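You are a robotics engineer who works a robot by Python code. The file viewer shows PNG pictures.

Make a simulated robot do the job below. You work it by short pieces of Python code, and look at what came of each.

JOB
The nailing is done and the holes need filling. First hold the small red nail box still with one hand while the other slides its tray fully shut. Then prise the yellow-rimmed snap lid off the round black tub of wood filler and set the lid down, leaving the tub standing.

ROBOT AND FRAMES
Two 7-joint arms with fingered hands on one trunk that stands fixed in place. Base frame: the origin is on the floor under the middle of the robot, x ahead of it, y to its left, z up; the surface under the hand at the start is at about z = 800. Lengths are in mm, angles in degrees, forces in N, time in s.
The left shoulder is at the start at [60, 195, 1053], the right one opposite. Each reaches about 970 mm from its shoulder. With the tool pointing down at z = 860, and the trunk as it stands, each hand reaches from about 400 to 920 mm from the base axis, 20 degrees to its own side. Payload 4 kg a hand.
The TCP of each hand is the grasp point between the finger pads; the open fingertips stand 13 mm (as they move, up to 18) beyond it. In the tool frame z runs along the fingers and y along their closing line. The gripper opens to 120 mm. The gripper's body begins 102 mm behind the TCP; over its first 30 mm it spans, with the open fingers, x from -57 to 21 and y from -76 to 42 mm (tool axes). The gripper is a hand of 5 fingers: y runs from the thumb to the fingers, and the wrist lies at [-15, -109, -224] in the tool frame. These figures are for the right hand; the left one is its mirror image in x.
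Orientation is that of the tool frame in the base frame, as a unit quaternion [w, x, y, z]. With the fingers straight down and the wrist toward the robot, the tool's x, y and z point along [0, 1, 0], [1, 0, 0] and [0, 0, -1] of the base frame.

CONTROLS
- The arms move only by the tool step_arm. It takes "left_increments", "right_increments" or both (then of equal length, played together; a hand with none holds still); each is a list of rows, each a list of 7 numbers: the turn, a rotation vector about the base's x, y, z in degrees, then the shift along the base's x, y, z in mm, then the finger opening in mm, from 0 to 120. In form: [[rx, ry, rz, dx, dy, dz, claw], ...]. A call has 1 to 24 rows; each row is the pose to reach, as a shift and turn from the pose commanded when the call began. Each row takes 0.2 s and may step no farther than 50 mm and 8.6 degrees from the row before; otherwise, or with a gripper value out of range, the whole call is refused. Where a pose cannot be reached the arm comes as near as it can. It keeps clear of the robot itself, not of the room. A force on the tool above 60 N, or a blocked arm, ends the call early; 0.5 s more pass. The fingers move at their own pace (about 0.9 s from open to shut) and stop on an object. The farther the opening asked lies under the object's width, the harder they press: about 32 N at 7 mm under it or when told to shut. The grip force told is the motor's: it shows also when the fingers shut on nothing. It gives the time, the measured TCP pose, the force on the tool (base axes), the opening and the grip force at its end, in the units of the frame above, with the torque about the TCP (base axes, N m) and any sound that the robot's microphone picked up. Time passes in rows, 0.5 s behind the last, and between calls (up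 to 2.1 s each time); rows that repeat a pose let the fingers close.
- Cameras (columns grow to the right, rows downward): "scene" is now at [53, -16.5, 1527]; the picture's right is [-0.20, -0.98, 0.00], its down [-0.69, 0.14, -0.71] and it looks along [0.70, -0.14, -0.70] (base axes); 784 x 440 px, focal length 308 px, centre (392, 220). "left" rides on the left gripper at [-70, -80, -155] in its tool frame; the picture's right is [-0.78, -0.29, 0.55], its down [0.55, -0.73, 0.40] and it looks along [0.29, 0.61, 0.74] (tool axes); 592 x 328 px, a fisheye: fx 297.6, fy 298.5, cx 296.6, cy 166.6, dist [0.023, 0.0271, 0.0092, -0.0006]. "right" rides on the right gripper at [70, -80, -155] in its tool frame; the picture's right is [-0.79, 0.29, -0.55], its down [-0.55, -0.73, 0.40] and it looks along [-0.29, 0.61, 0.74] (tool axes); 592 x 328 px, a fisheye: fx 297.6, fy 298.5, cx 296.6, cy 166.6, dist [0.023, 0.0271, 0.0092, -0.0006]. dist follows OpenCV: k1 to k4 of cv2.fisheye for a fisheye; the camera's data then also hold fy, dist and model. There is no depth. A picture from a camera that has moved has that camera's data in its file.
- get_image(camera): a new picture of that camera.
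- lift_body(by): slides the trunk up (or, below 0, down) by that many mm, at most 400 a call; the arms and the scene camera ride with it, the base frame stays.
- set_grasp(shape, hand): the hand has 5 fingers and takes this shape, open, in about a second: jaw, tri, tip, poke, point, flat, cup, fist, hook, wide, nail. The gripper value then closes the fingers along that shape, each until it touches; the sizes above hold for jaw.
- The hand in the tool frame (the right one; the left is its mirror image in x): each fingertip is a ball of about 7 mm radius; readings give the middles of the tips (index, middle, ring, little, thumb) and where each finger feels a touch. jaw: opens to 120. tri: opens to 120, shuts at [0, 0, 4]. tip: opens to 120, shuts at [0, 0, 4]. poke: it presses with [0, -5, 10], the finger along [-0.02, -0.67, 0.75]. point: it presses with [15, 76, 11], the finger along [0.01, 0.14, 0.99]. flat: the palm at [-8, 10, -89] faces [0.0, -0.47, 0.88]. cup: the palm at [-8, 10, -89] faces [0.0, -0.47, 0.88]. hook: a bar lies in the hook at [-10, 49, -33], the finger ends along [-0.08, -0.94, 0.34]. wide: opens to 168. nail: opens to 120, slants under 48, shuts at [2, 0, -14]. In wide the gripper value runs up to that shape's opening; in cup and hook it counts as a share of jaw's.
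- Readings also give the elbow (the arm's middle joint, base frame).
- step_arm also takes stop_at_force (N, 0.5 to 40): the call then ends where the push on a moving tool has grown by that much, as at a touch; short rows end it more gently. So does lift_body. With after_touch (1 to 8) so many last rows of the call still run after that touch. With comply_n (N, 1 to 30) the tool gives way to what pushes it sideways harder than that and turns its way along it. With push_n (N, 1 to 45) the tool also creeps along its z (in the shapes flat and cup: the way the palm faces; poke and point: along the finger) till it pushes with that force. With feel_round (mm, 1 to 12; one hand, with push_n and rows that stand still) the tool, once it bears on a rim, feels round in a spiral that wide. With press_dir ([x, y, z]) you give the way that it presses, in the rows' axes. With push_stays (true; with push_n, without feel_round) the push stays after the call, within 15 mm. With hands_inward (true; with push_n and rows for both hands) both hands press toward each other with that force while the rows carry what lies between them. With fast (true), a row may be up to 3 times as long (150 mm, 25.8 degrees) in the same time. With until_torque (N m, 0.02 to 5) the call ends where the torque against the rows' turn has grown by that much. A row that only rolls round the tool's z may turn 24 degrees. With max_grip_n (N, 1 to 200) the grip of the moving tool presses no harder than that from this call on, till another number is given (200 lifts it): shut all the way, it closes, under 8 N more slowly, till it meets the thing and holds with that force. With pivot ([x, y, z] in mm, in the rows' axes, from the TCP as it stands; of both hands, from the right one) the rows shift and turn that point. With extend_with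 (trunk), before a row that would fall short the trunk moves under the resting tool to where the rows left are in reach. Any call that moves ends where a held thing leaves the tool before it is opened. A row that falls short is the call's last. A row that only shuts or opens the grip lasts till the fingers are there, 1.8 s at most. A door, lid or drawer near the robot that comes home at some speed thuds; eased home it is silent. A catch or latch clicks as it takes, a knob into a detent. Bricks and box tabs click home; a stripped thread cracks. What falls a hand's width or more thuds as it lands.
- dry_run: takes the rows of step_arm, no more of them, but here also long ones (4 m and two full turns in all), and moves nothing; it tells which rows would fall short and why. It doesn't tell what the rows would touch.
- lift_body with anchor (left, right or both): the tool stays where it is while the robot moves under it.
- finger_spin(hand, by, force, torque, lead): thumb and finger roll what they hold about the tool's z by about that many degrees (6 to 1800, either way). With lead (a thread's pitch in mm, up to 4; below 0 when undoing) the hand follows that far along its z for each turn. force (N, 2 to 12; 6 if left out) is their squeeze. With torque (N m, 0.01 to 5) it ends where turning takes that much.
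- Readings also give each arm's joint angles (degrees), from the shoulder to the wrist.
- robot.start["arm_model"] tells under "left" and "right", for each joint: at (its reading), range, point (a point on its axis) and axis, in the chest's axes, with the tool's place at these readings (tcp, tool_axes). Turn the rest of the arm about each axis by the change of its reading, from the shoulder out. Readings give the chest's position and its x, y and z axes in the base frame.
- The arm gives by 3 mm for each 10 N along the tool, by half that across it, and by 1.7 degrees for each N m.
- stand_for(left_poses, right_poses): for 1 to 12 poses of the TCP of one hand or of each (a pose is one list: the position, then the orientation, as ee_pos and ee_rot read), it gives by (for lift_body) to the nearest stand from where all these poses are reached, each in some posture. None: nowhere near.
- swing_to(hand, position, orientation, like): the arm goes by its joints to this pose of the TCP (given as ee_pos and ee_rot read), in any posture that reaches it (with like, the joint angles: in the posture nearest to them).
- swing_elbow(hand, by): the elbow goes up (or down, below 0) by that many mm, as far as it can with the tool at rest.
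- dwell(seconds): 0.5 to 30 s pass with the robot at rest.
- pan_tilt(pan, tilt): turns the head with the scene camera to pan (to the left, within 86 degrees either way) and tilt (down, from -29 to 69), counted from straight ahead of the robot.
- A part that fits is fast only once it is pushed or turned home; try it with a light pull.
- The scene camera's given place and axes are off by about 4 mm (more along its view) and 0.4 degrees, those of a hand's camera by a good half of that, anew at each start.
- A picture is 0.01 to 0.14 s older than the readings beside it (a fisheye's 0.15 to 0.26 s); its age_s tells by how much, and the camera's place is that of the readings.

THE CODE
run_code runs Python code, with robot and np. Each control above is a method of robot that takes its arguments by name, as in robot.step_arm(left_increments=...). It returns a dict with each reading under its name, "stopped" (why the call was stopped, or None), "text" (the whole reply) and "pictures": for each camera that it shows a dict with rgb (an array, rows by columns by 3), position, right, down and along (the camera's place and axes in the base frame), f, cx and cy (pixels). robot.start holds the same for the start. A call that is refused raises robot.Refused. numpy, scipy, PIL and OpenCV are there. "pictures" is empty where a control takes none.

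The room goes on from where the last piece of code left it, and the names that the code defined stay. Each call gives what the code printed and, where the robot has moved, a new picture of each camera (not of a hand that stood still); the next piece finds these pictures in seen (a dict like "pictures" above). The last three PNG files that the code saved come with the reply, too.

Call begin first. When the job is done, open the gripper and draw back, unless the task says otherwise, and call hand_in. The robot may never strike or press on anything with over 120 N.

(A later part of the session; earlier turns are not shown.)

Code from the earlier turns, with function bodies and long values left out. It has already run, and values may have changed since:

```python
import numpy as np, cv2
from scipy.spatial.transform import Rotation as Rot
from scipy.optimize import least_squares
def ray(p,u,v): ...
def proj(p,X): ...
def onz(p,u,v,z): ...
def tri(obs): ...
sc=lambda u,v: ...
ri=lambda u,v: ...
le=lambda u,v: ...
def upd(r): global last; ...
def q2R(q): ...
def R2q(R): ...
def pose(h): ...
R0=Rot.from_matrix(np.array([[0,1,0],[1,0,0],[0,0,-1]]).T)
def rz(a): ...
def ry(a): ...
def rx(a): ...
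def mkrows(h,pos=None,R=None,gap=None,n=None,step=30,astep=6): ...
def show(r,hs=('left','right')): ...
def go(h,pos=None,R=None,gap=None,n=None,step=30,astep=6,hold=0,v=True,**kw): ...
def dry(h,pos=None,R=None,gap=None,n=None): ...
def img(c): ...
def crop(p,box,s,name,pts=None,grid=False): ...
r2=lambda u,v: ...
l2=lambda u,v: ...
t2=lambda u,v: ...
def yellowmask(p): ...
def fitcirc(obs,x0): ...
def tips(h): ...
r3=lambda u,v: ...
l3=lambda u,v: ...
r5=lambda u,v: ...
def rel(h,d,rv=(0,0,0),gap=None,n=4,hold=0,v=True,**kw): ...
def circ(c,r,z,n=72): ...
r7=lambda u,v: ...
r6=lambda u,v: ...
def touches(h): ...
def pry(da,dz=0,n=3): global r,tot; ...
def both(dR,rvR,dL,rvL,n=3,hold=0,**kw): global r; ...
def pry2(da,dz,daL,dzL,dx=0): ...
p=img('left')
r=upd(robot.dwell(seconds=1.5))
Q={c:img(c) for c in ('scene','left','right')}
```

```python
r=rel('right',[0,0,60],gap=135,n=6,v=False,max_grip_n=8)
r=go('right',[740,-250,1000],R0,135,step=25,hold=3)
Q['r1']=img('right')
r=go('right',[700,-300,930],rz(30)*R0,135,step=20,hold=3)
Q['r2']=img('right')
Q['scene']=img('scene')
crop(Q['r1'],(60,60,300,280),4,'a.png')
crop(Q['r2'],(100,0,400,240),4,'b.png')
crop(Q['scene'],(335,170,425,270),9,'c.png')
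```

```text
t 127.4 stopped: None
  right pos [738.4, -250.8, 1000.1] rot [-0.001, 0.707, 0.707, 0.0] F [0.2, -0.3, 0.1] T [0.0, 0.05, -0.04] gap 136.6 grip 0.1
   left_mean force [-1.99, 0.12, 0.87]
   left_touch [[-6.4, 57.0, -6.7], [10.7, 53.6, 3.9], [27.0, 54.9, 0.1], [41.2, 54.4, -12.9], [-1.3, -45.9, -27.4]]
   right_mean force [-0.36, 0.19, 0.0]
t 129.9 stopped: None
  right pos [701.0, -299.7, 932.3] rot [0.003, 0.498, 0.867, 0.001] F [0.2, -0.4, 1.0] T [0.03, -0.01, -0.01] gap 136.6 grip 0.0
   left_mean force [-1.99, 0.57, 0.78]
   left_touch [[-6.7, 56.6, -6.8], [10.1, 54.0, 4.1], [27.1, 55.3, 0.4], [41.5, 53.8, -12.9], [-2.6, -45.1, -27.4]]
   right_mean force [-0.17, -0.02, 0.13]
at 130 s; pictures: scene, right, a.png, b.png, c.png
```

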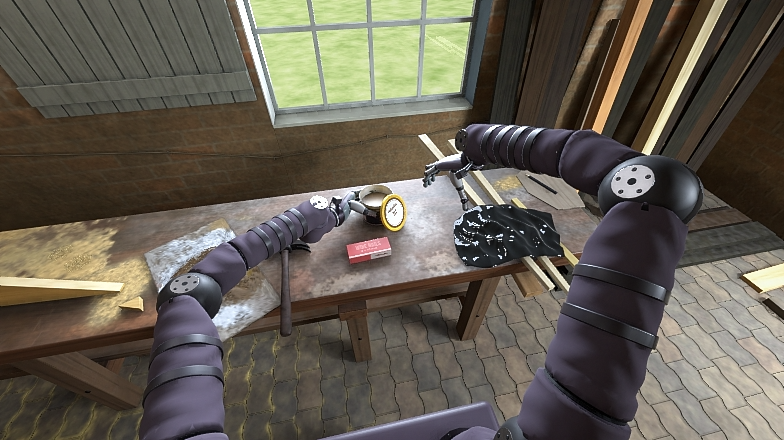

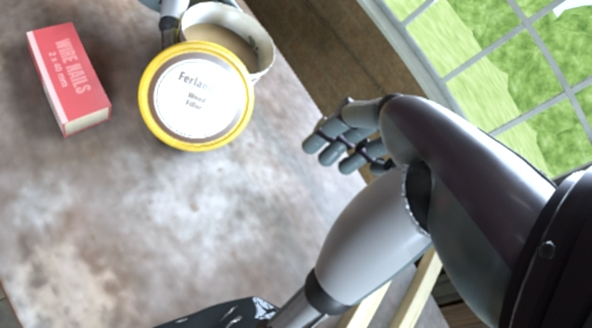

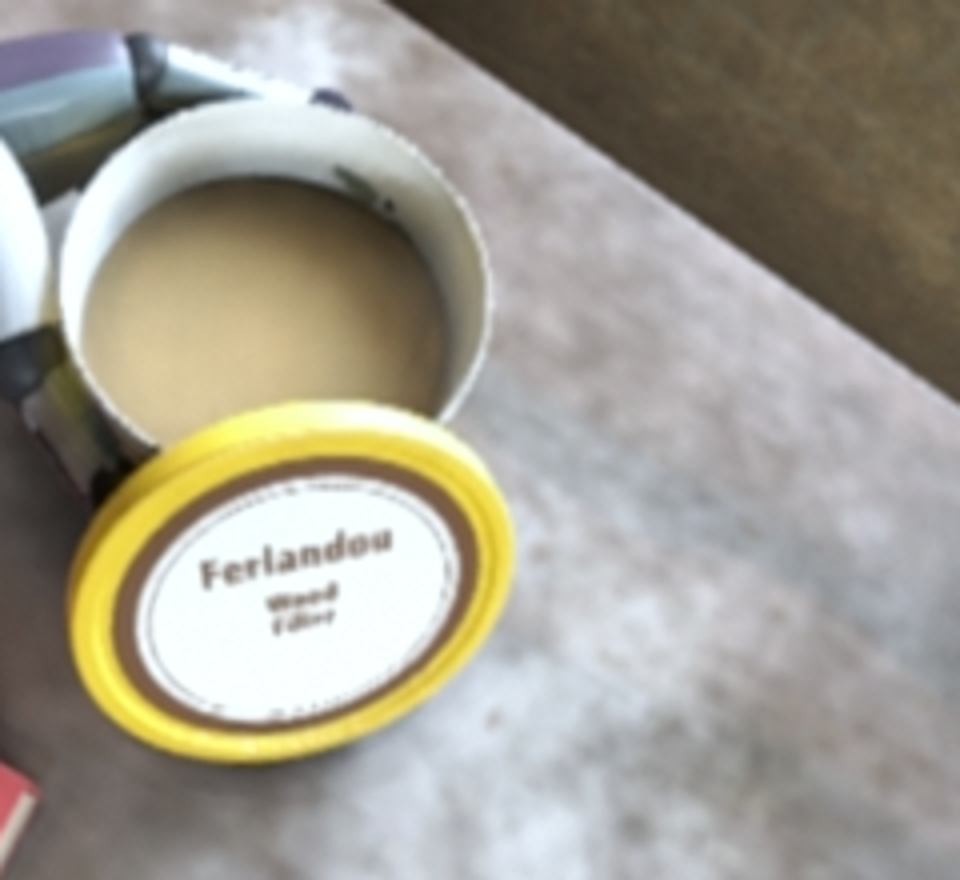

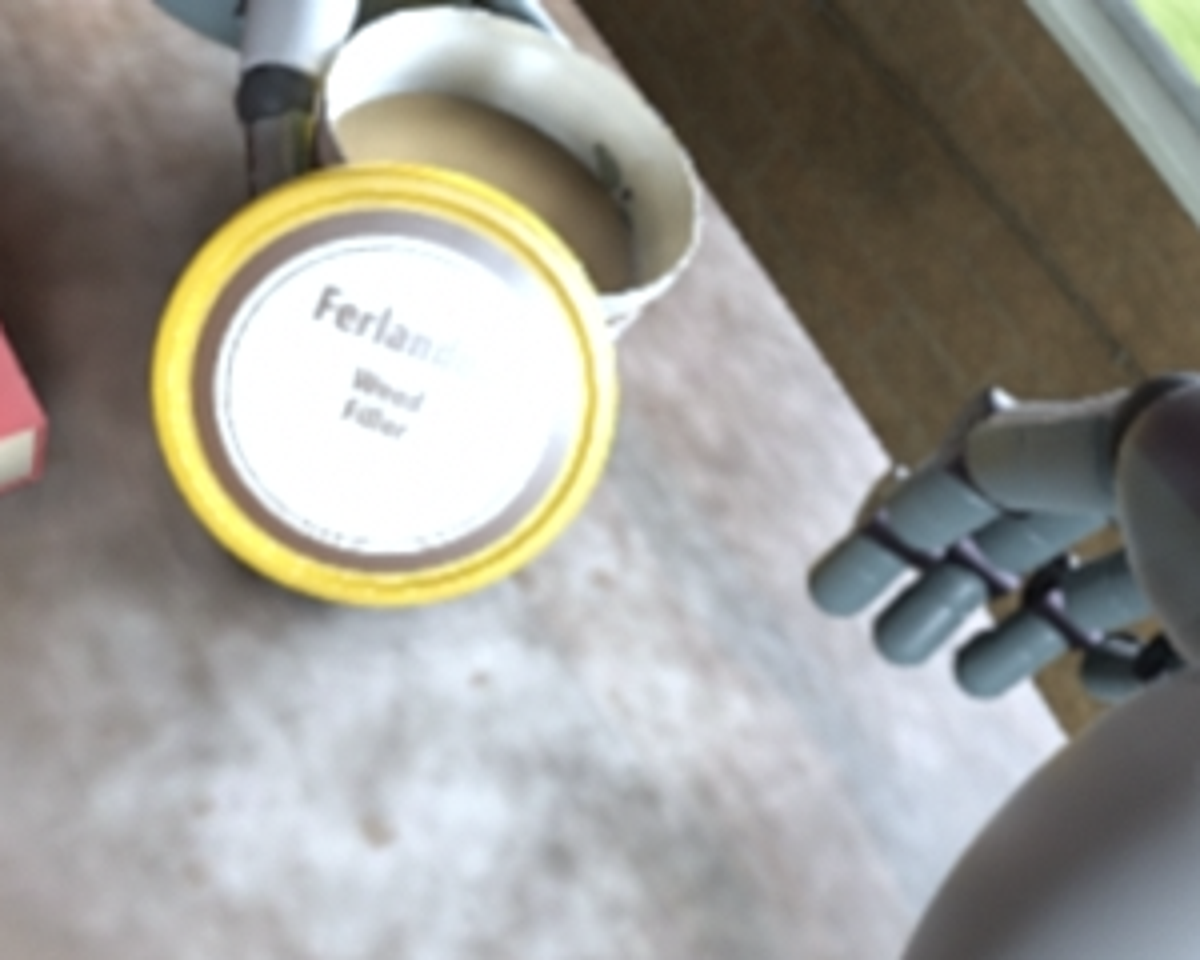

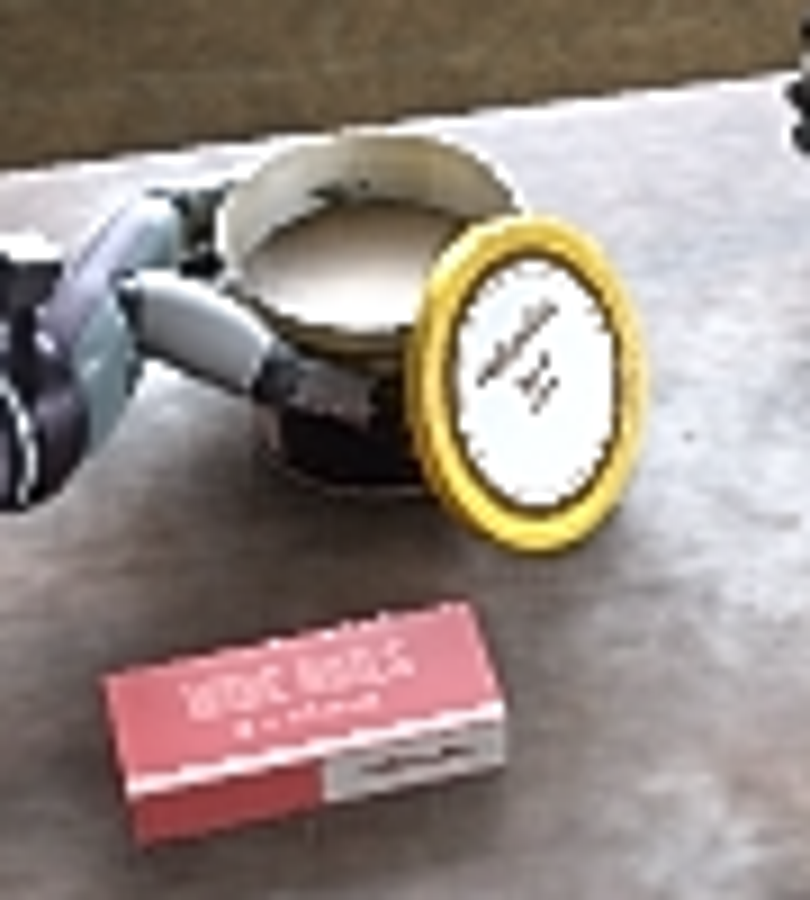

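```python
a1=lambda u,v:(Q['r1'],60+u/4-.5,60+v/4-.5)
a2=lambda u,v:(Q['r2'],100+u/4-.5,v/4-.5)
a3=lambda u,v:(Q['scene'],335+u/9-.5,170+v/9-.5)
def nrm(az,el): az,el=np.radians([az,el]); return np.array([np.cos(az)*np.cos(el),np.sin(az)*np.cos(el),np.sin(el)])
def fit3(obs,x0,w=None):
    def f(x):
        n=nrm(x[3],x[4]); res=[]
        for o in obs:
            p0,d=ray(*o); X=p0+d*((x[:3]-p0)@n)/(d@n); res.append(np.linalg.norm(X-x[:3])-x[5])
        return np.array(res)*(1 if w is None else w)
    s=least_squares(f,x0); return s.x,np.abs(s.fun).max()
o1=[a1(*a) for a in [(113,620),(140,545),(220,480),(330,455),(420,475),(478,560),(450,640),(370,705),(250,733),(160,705)]]
o2=[a2(*a) for a in [(192,390),(225,280),(300,222),(390,208),(490,240),(583,390),(550,495),(470,560),(385,573),(280,540),(215,470)]]
o3=[a3(*a) for a in [(447,400),(470,295),(535,250),(600,290),(624,370),(595,475),(530,522),(470,485)]]
x,e=fit3(o1+o2,[760,-165,857,-125,20,46]); print(x,e)
x2,e=fit3(o1+o2+o3,[760,-165,857,-125,20,46],w=np.r_[np.ones(len(o1)+len(o2)),0.3*np.ones(len(o3))]); print(x2,e)
print(tri([a1(303,600),a2(387,391),a3(533,375)]),tri([a1(303,600),a2(387,391)]))
def circ3(c,n,r,k=72):
    u=np.cross([0,0,1],n);u/=np.linalg.norm(u);v=np.cross(n,u);a=np.linspace(0,2*np.pi,k,endpoint=False)
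    return c+r*(np.outer(np.cos(a),u)+np.outer(np.sin(a),v))
n=nrm(x[3],x[4]);c=x[:3]
pts=np.r_[circ3(c+n*1,n,56),circ3(c-n*11,n,56)]
print(pts[:,2].min())
crop(Q['r1'],(60,60,300,280),4,'a.png',pts=pts)
crop(Q['r2'],(100,0,400,240),4,'b.png',pts=pts)
crop(Q['left'],(296,100,592,328),4,'c.png',pts=pts)
```

```text
[ 740.5 -156.4  858.1 -135.1   28.1   47.5] 1.1112722326406725
[ 739.6 -157.4  861.1 -135.3   27.7   47.1] 3.737007234757189
(array([ 736. , -159.9,  876.2]), array([2.8, 4.9, 3.6])) (array([ 740.8, -155.7,  861.4]), array([0.7, 0.7]))
803.5524964479604
at 130 s; pictures: a.png, b.png, c.png
```

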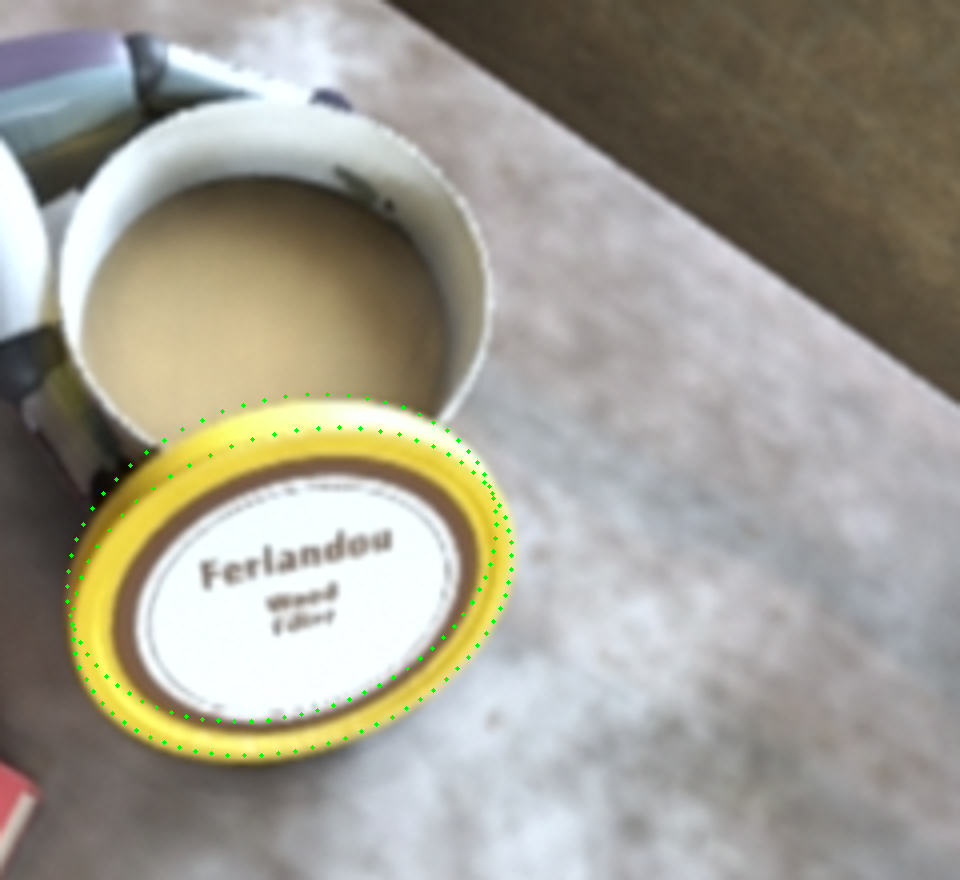

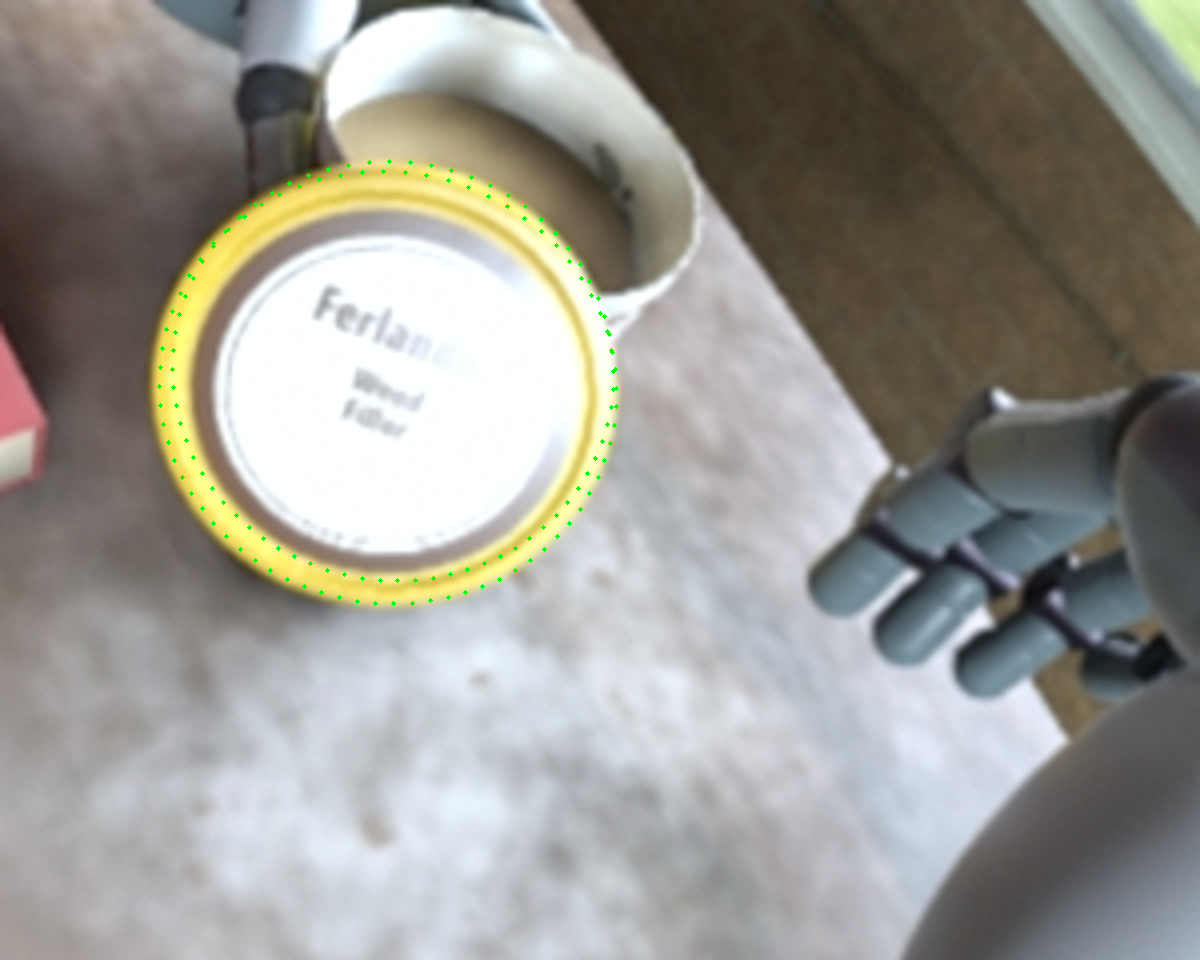

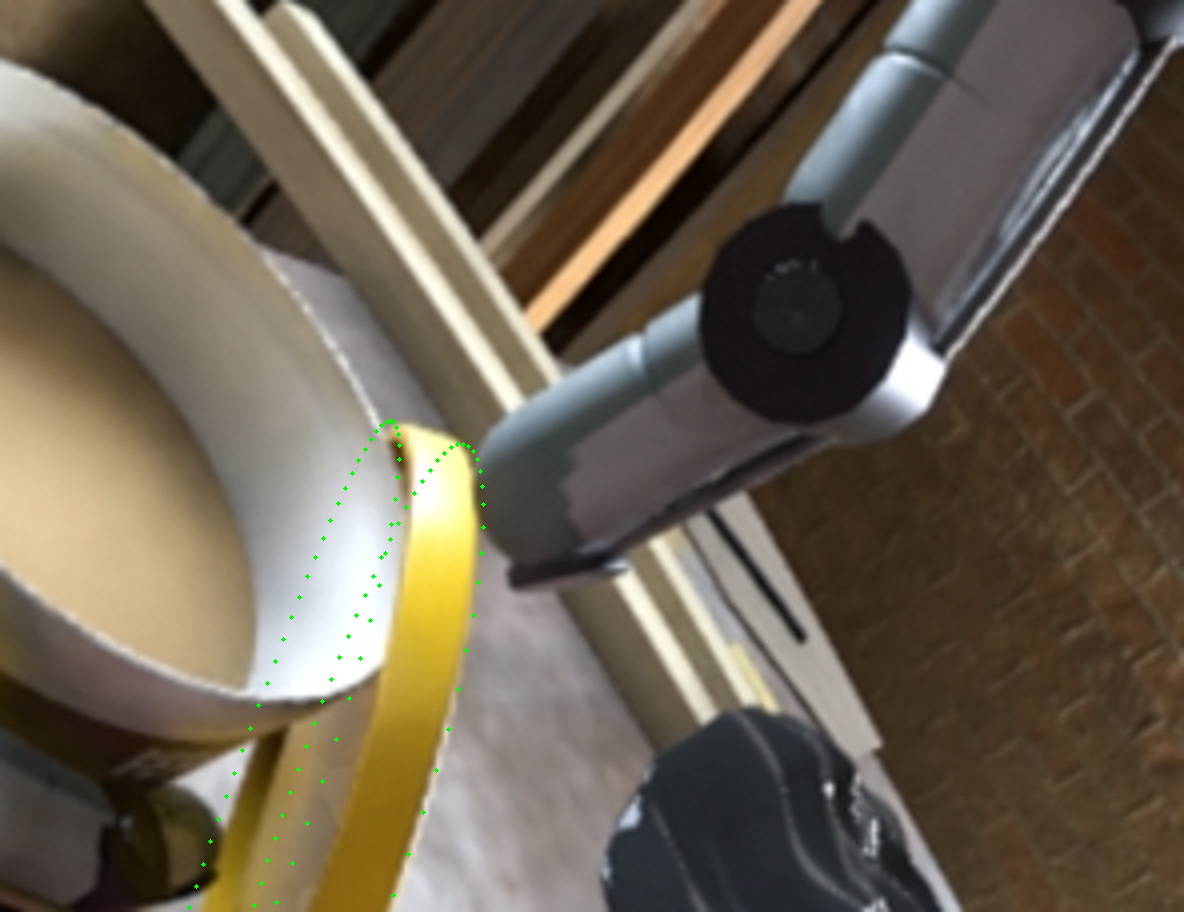

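```python
c=np.array([740.5,-156,857.]); n=nrm(-135,28)
zt=-n; yt=np.cross(zt,[0,0,1]); yt/=np.linalg.norm(yt); xt=np.cross(yt,zt)
RG=Rot.from_matrix(np.c_[xt,yt,zt]); print(xt*100,yt*100,zt*100)
TG=c+n*1+xt*4
RF=rz(-45)*R0
dry('right',TG+n*90+[0,0,40],RG,136)
dry('right',TG,RG,136)
dry('right',[760,-250,815],RF,110)
```

```text
[33.2 33.2 88.3] [ 70.7 -70.7   0. ] [ 62.4  62.4 -46.9]
every row is in reach
right fingertips at the last pose, as now bent (base frame): [[741.0, -262.0, 945.0], [735.0, -267.0, 930.0], [727.0, -276.0, 917.0], [710.0, -294.0, 912.0], [630.0, -160.0, 942.0]]
every row is in reach
right fingertips at the last pose, as now bent (base frame): [[797.0, -205.0, 863.0], [791.0, -211.0, 848.0], [783.0, -220.0, 835.0], [766.0, -238.0, 830.0], [686.0, -104.0, 860.0]]
every row is in reach
right fingertips at the last pose, as now bent (base frame): [[817.0, -299.0, 811.0], [805.0, -311.0, 811.0], [793.0, -323.0, 816.0], [783.0, -335.0, 835.0], [707.0, -197.0, 815.0]]
at 130 s; pictures: scene
```

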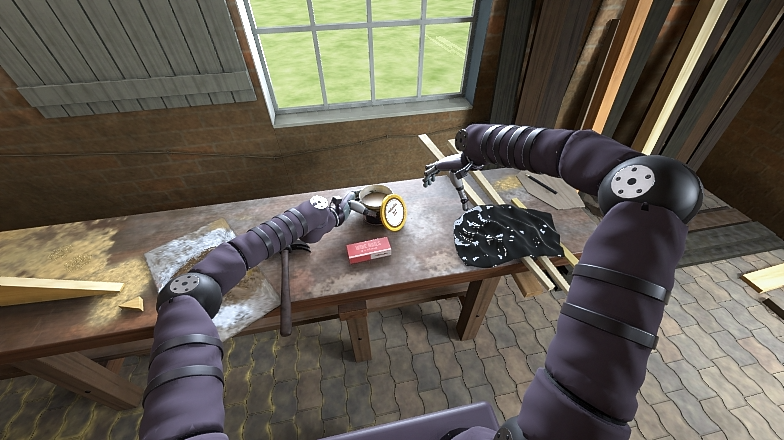

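```python
r=go('right',TG+n*100+[0,0,45],RG,136,n=20)
r=go('right',TG+n*45,RG,136,step=10,hold=3,stop_at_force=3)
print(r['right_joint angles'],r['right_elbow'])
p=img('right'); Q['r3']=p; crop(p,(130,80,430,328),4,'a.png',pts=np.r_[circ3(c+n*1,n,56),circ3(c,n,47.5)])
p=img('left'); Q['l3']=p; crop(p,(296,60,592,328),4,'b.png',pts=np.r_[circ3(c+n*1,n,56),circ3(c-n*10,n,56)])
```

```text
t 134.4 stopped: None
  right pos [679.6, -217.8, 949.2] rot [-0.198, 0.792, 0.328, 0.475] F [0.2, -1.5, 0.6] T [0.0, 0.0, 0.02] gap 137.3 grip 0.0
   left_touch [[-7.0, 56.7, -7.3], [10.8, 53.7, 4.0], [26.4, 54.9, -0.1], [42.0, 54.0, -13.4], [-2.1, -46.7, -26.6]]
t 138.4 stopped: None
  right pos [712.8, -184.1, 880.9] rot [-0.197, 0.792, 0.329, 0.475] F [0.4, -0.3, -0.1] T [0.04, -0.01, 0.01] gap 137.3 grip 0.0
   left_mean force [-1.96, 0.16, 0.52]
   left_touch [[-6.0, 57.1, -7.7], [11.4, 53.6, 4.0], [27.5, 55.1, -0.5], [42.7, 53.6, -12.7], [-1.2, -45.9, -26.2]]
   right_mean force [0.2, 0.09, 0.12]
[40.4, 45.1, 44.9, 113.7, 14.9, -40.0, 10.4] [281.1, -416.8, 1217.2]
at 138 s; pictures: scene, right, a.png, b.png
```

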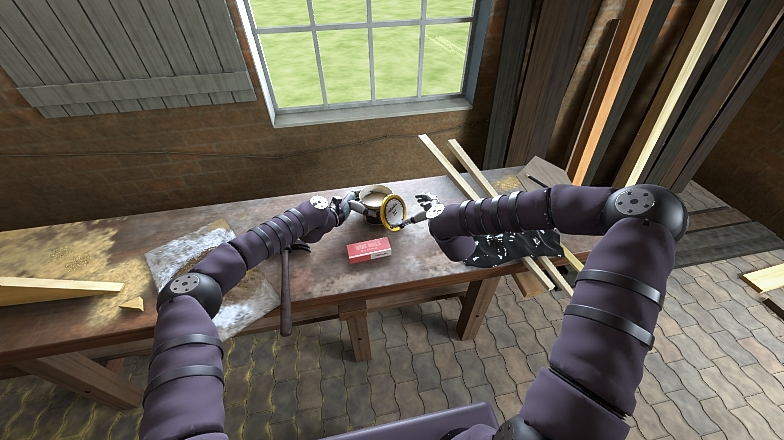

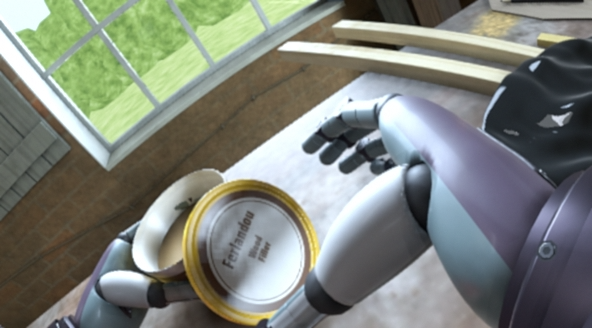

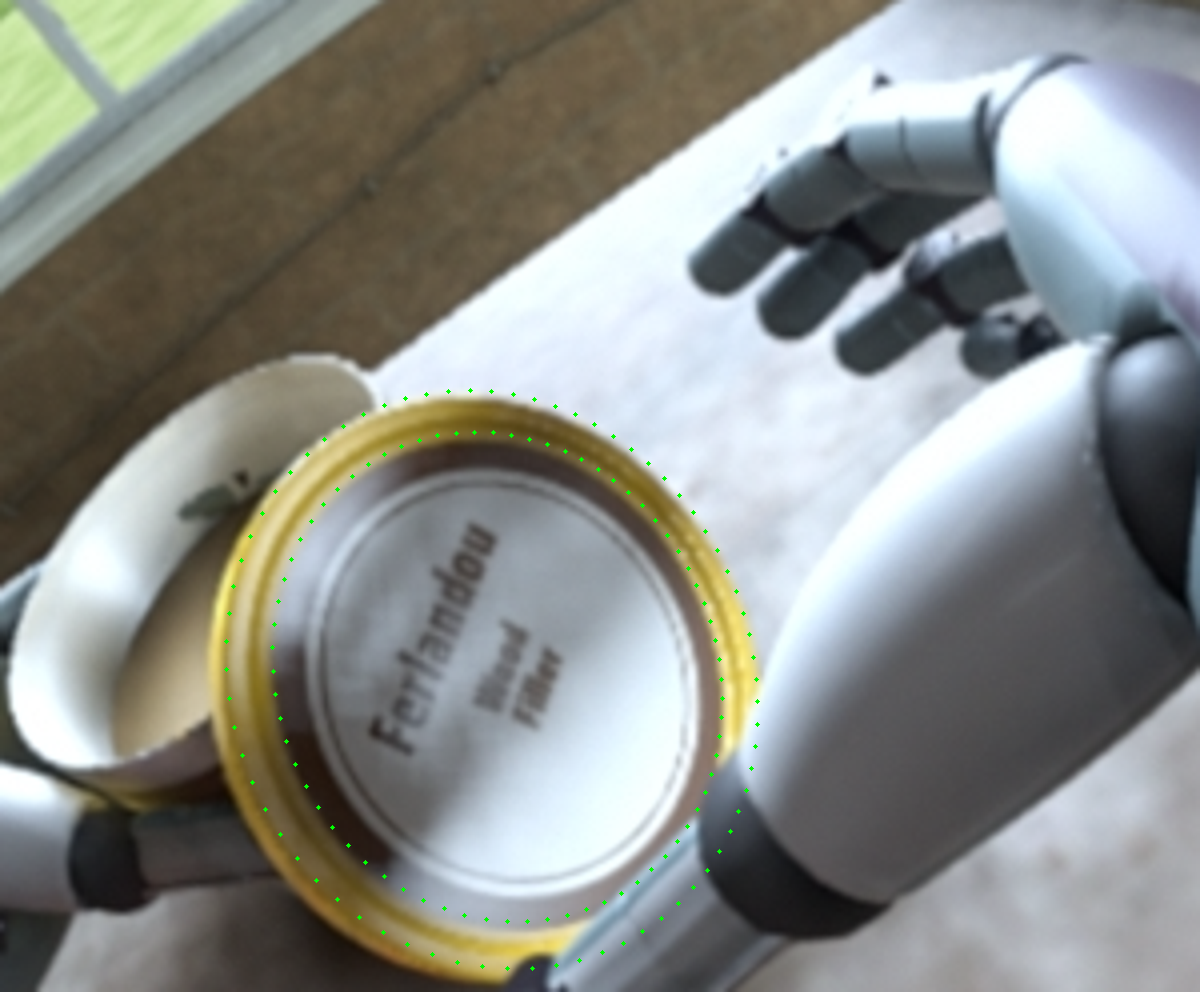

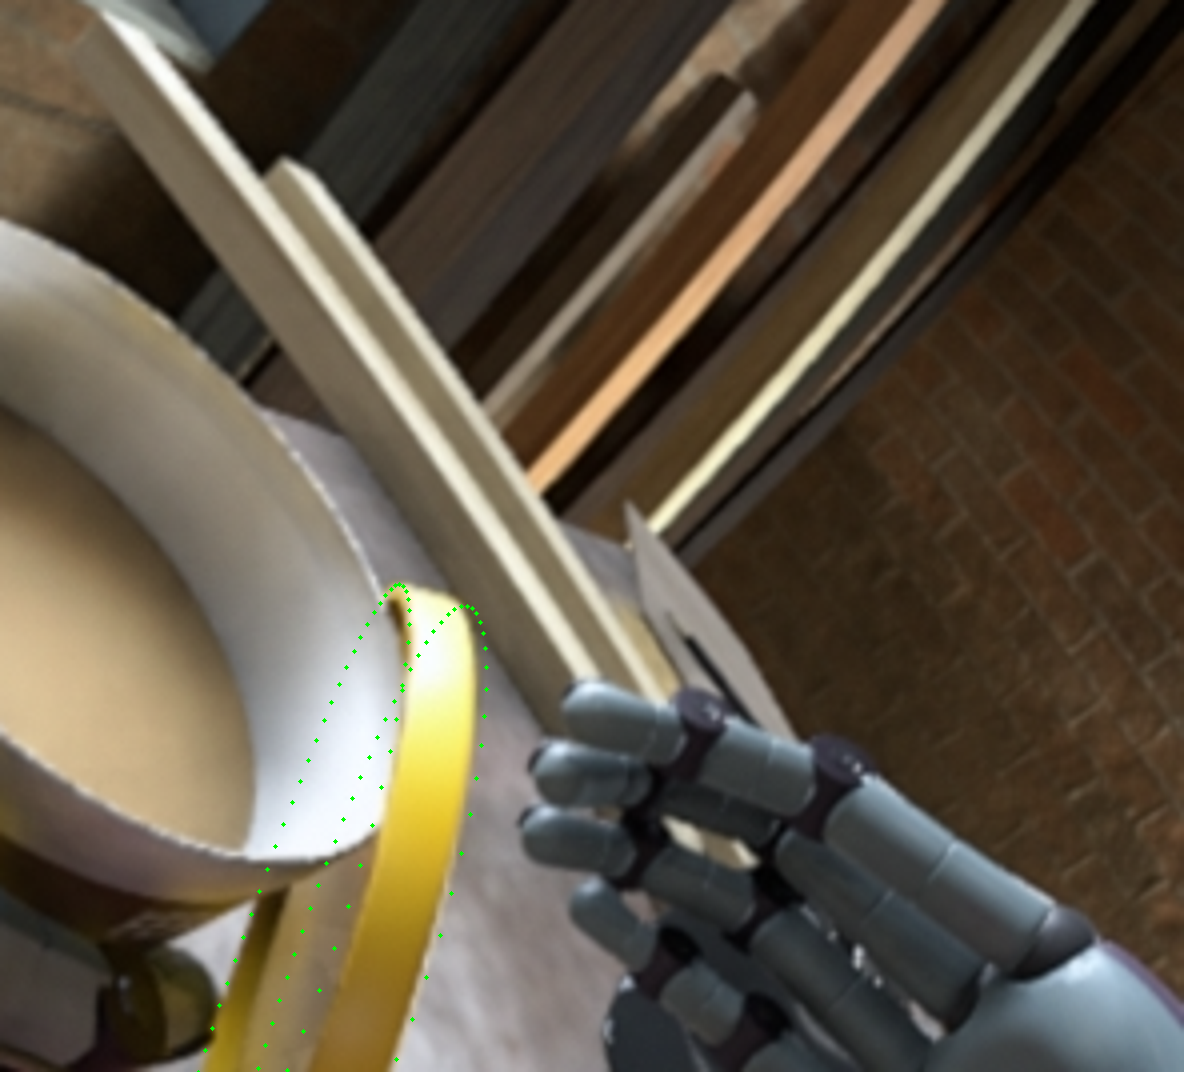

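```python
TG=c+n*0+xt*3-yt*1.0
r=go('right',TG,RG,132,step=4,hold=3,stop_at_force=2)
T=tips('right'); print(T); print('depth behind face',(T-c)@zt,'lat',(T-c)@yt,'up',(T-c)@xt)
p=img('left'); crop(p,(330,150,530,328),6,'b.png',pts=np.r_[circ3(c+n*1,n,56),circ3(c-n*10,n,56),T])
```

```text
t 141.7 stopped: None
  right pos [740.2, -151.6, 860.8] rot [-0.197, 0.792, 0.329, 0.475] F [-0.3, 0.2, 0.3] T [-0.02, 0.04, 0.02] gap 132.0 grip 0.1
   left_mean force [-1.52, 0.86, 0.72]
   left_touch [[-6.7, 56.7, -6.5], [10.8, 53.9, 4.4], [26.8, 55.1, -0.5], [42.0, 54.1, -12.8], [-1.7, -45.8, -27.4]]
   right_mean force [-0.19, 0.08, 0.0]
[[ 795.3 -199.6  865.6]
 [ 789.2 -206.5  850.7]
 [ 781.8 -214.4  837.5]
 [ 764.3 -232.3  831.9]
 [ 687.4 -101.1  861.6]]
depth behind face [  3.    1.9  -1.6 -21.   -1. ] lat [ 69.6  70.2  70.5  70.8 -76.3] up [ 11.3  -6.2 -22.9 -39.7   4.6]
at 142 s; pictures: scene, right, b.png
```

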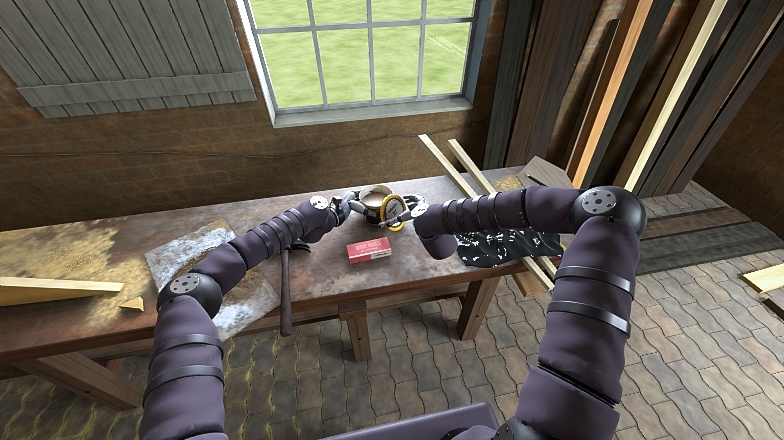

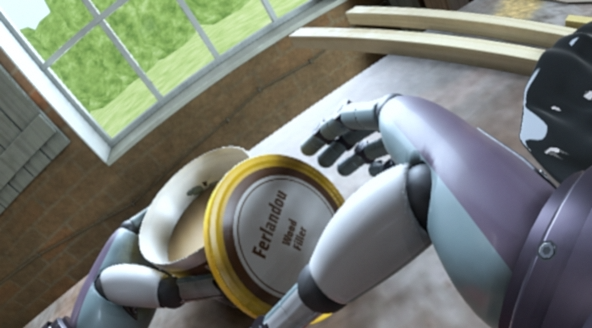

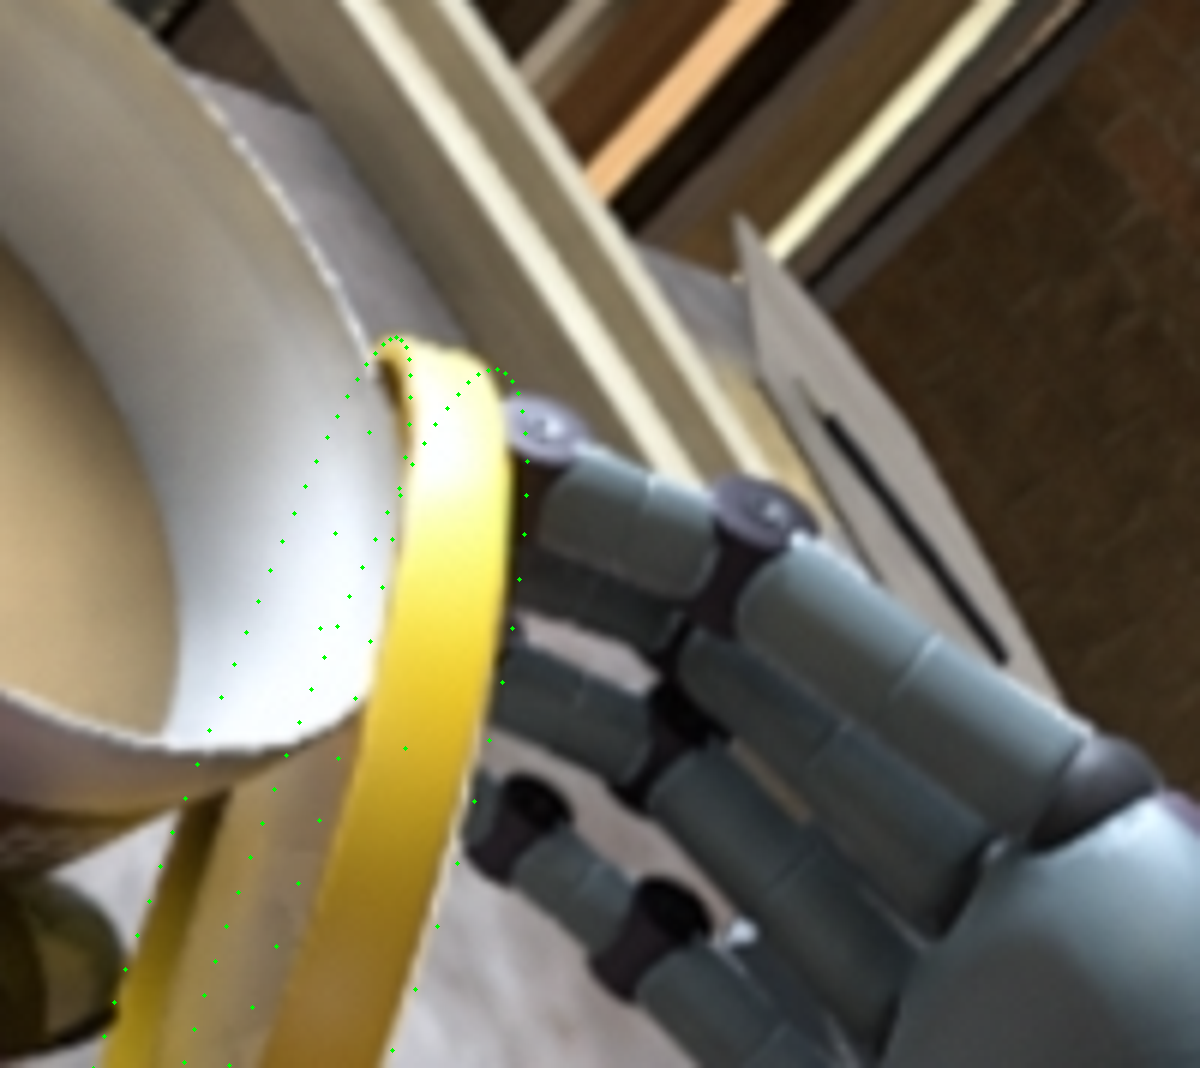

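```python
r=rel('right',yt*0.5,gap=122,n=3,hold=1,max_grip_n=5,v=False)
r=rel('right',[0,0,0],gap=100,n=8,max_grip_n=5)
T=tips('right'); print('depth behind face',(T-c)@zt,'lat',(T-c)@yt,'up',(T-c)@xt)
r=upd(robot.dwell(seconds=1.5)); show(r,('right',)); print(r['right_fingertips'])
p=img('right'); Q['r4']=p; crop(p,(130,80,430,328),4,'a.png',pts=np.r_[circ3(c+n*1,n,56),circ3(c,n,47.5)])
p=img('left'); crop(p,(330,150,530,328),5,'b.png',pts=np.r_[circ3(c+n*1,n,56),circ3(c-n*10,n,56)])
```

```text
t 144.8 stopped: None
  left pos [790.8, -121.1, 847.6] rot [0.416, 0.569, 0.573, -0.418] F [-1.6, 0.1, 0.8] T [-0.05, -0.4, 0.01] gap 98.9 grip 31.7
  right pos [740.7, -153.3, 861.4] rot [-0.197, 0.792, 0.329, 0.475] F [0.3, -0.6, 0.7] T [0.0, -0.02, 0.01] gap 109.9 grip 5.1
   left_mean force [-1.67, 0.33, 0.55]
   left_touch [[-7.4, 56.7, -6.0], [10.7, 53.7, 3.8], [26.5, 54.6, -0.4], [42.2, 54.2, -13.2], [-2.0, -45.3, -27.0]]
   right_mean force [-0.03, -0.42, 0.32]
   right_touch [[5.4, 58.2, 4.7], [-10.3, 58.5, 4.2], [-25.5, 56.4, 1.1], None, [-0.2, -57.3, -0.1]]
depth behind face [  5.1   3.8  -0.  -15.5   2.8] lat [ 59.7  62.3  60.6  58.3 -66.2] up [ 10.7  -6.1 -21.8 -38.1   4.8]
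t 146.3 stopped: None
  right pos [740.7, -153.3, 861.4] rot [-0.197, 0.792, 0.329, 0.475] F [0.3, -0.4, 0.1] T [0.01, 0.0, 0.0] gap 109.9 grip 5.5
   left_mean force [-1.56, 0.42, 0.6]
   left_touch [[-6.9, 56.3, -7.5], [11.1, 54.0, 4.0], [26.5, 55.2, 0.7], [42.4, 54.6, -12.9], [-2.4, -46.0, -27.2]]
   right_mean force [-0.2, -0.28, 0.61]
   right_touch [[5.7, 58.2, 5.3], [-10.0, 58.8, 4.7], [-25.7, 56.2, 1.2], None, [-0.2, -57.3, -0.1]]
[[5.8, 61.5, 5.3], [-11.0, 64.1, 4.0], [-26.7, 62.3, 0.2], [-43.1, 60.0, -15.2], [0.0, -64.4, 3.1]]
at 146 s; pictures: scene, right, a.png, b.png
```

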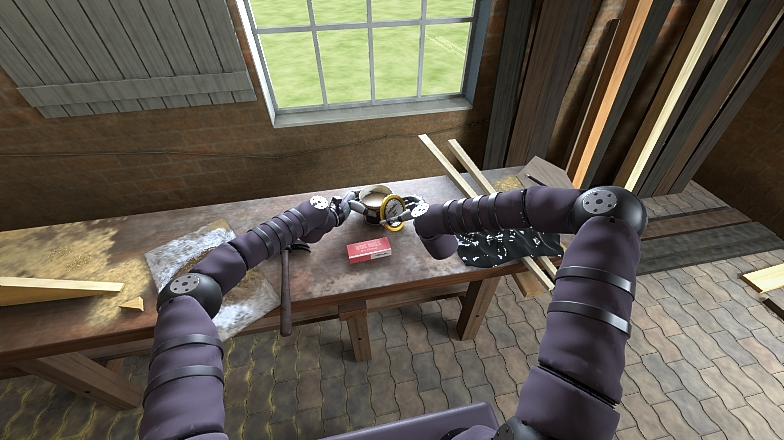

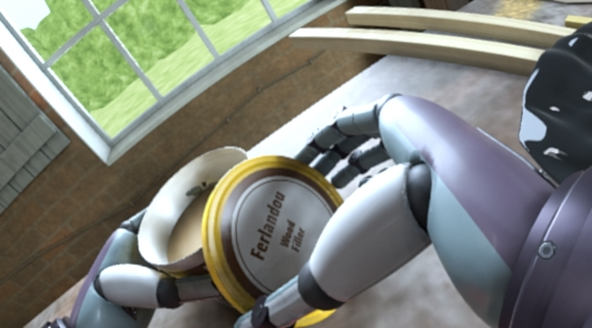

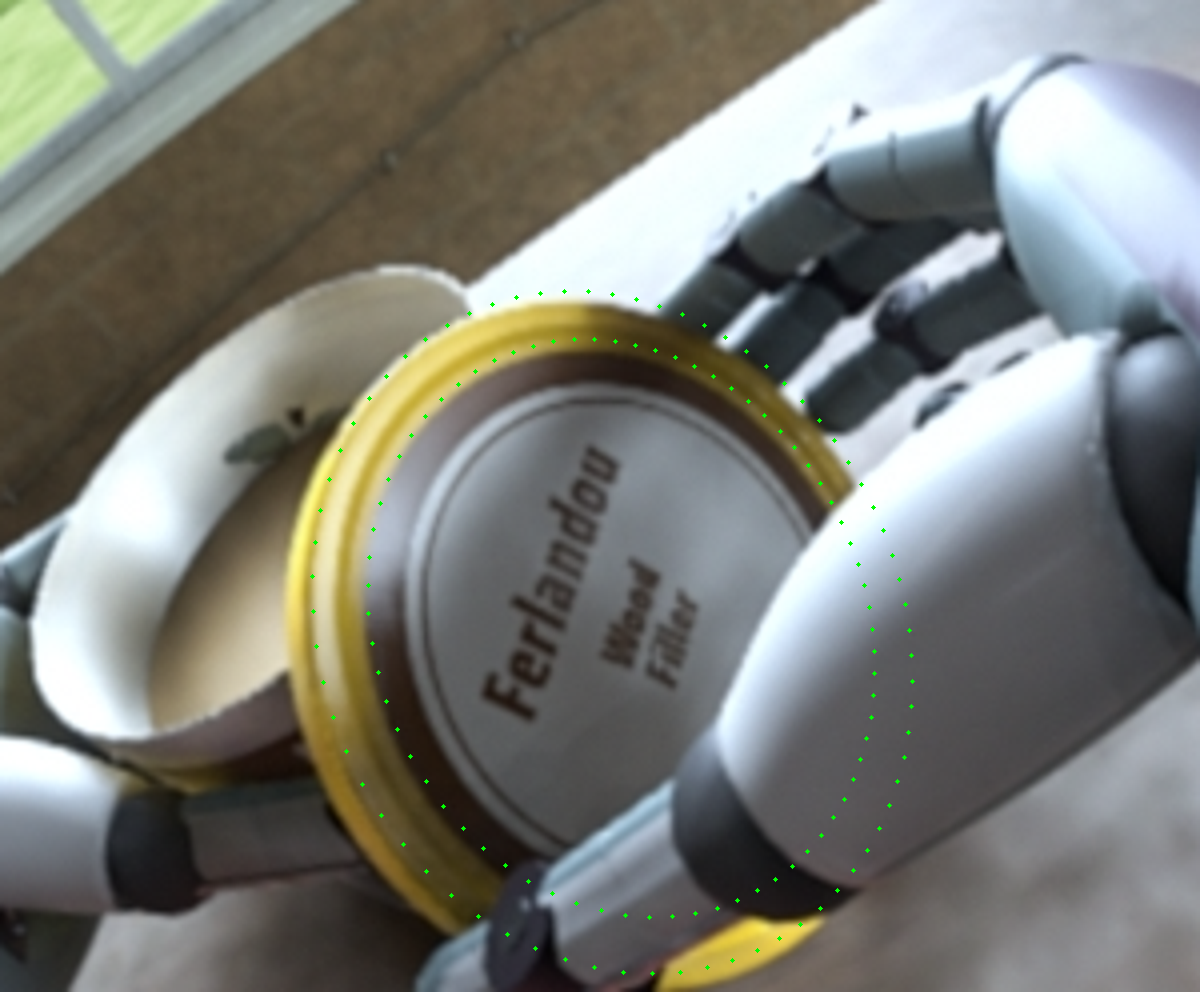

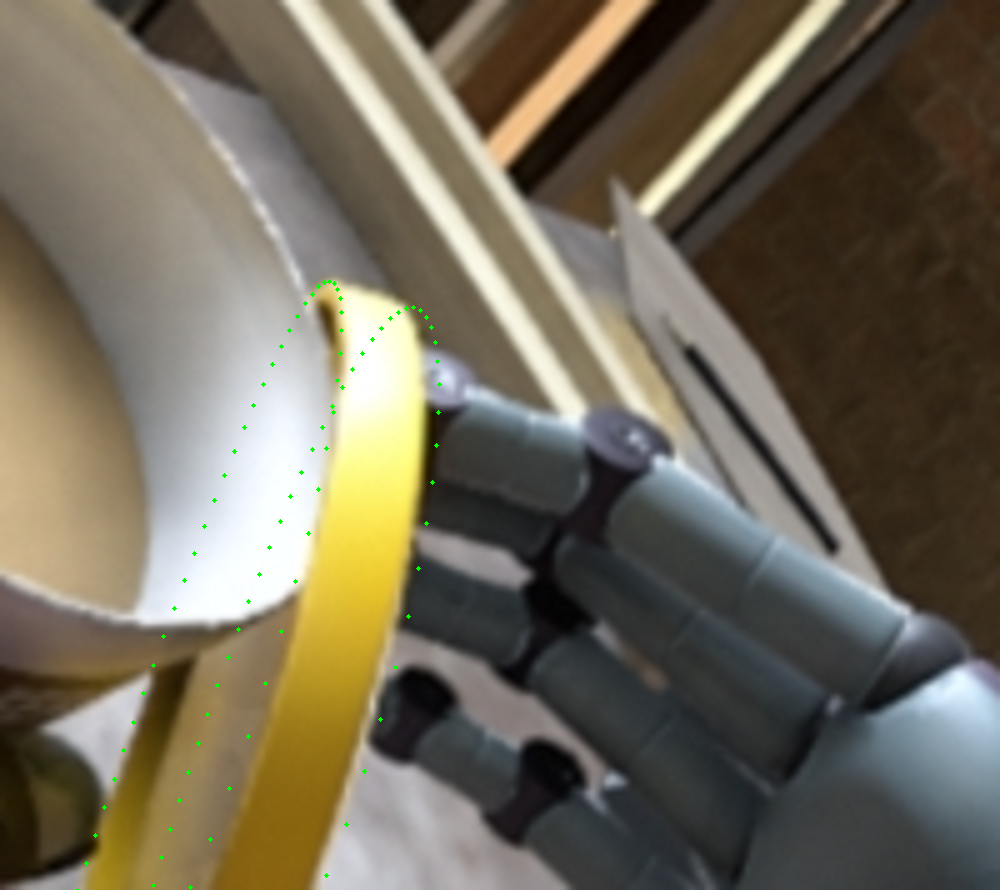

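```python
r=rel('right',n*14+[0,0,1],n=7,hold=3,stop_at_force=4)
p=img('right'); Q['r5']=p; crop(p,(130,80,430,328),4,'a.png')
```

```text
t 148.6 stopped: None
  left pos [790.8, -121.2, 847.6] rot [0.416, 0.569, 0.572, -0.419] F [-1.5, 0.1, 1.1] T [-0.07, -0.42, 0.0] gap 98.7 grip 32.2
  right pos [731.5, -161.5, 868.4] rot [-0.197, 0.792, 0.329, 0.475] F [-0.4, 0.6, 0.2] T [-0.01, -0.01, -0.02] gap 110.9 grip 4.8
   left_mean force [-1.49, 0.41, 0.93]
   left_touch [[-7.1, 56.9, -7.2], [10.7, 53.0, 4.3], [26.8, 54.4, -0.3], [42.1, 54.1, -12.7], [-2.1, -46.1, -26.9]]
   right_mean force [-0.2, -0.13, -0.41]
   right_touch [[4.6, 57.7, 5.4], [-10.8, 58.5, 5.3], [-25.9, 55.7, 0.8], None, [0.3, -57.7, 1.3]]
at 149 s; pictures: scene, right, a.png
```

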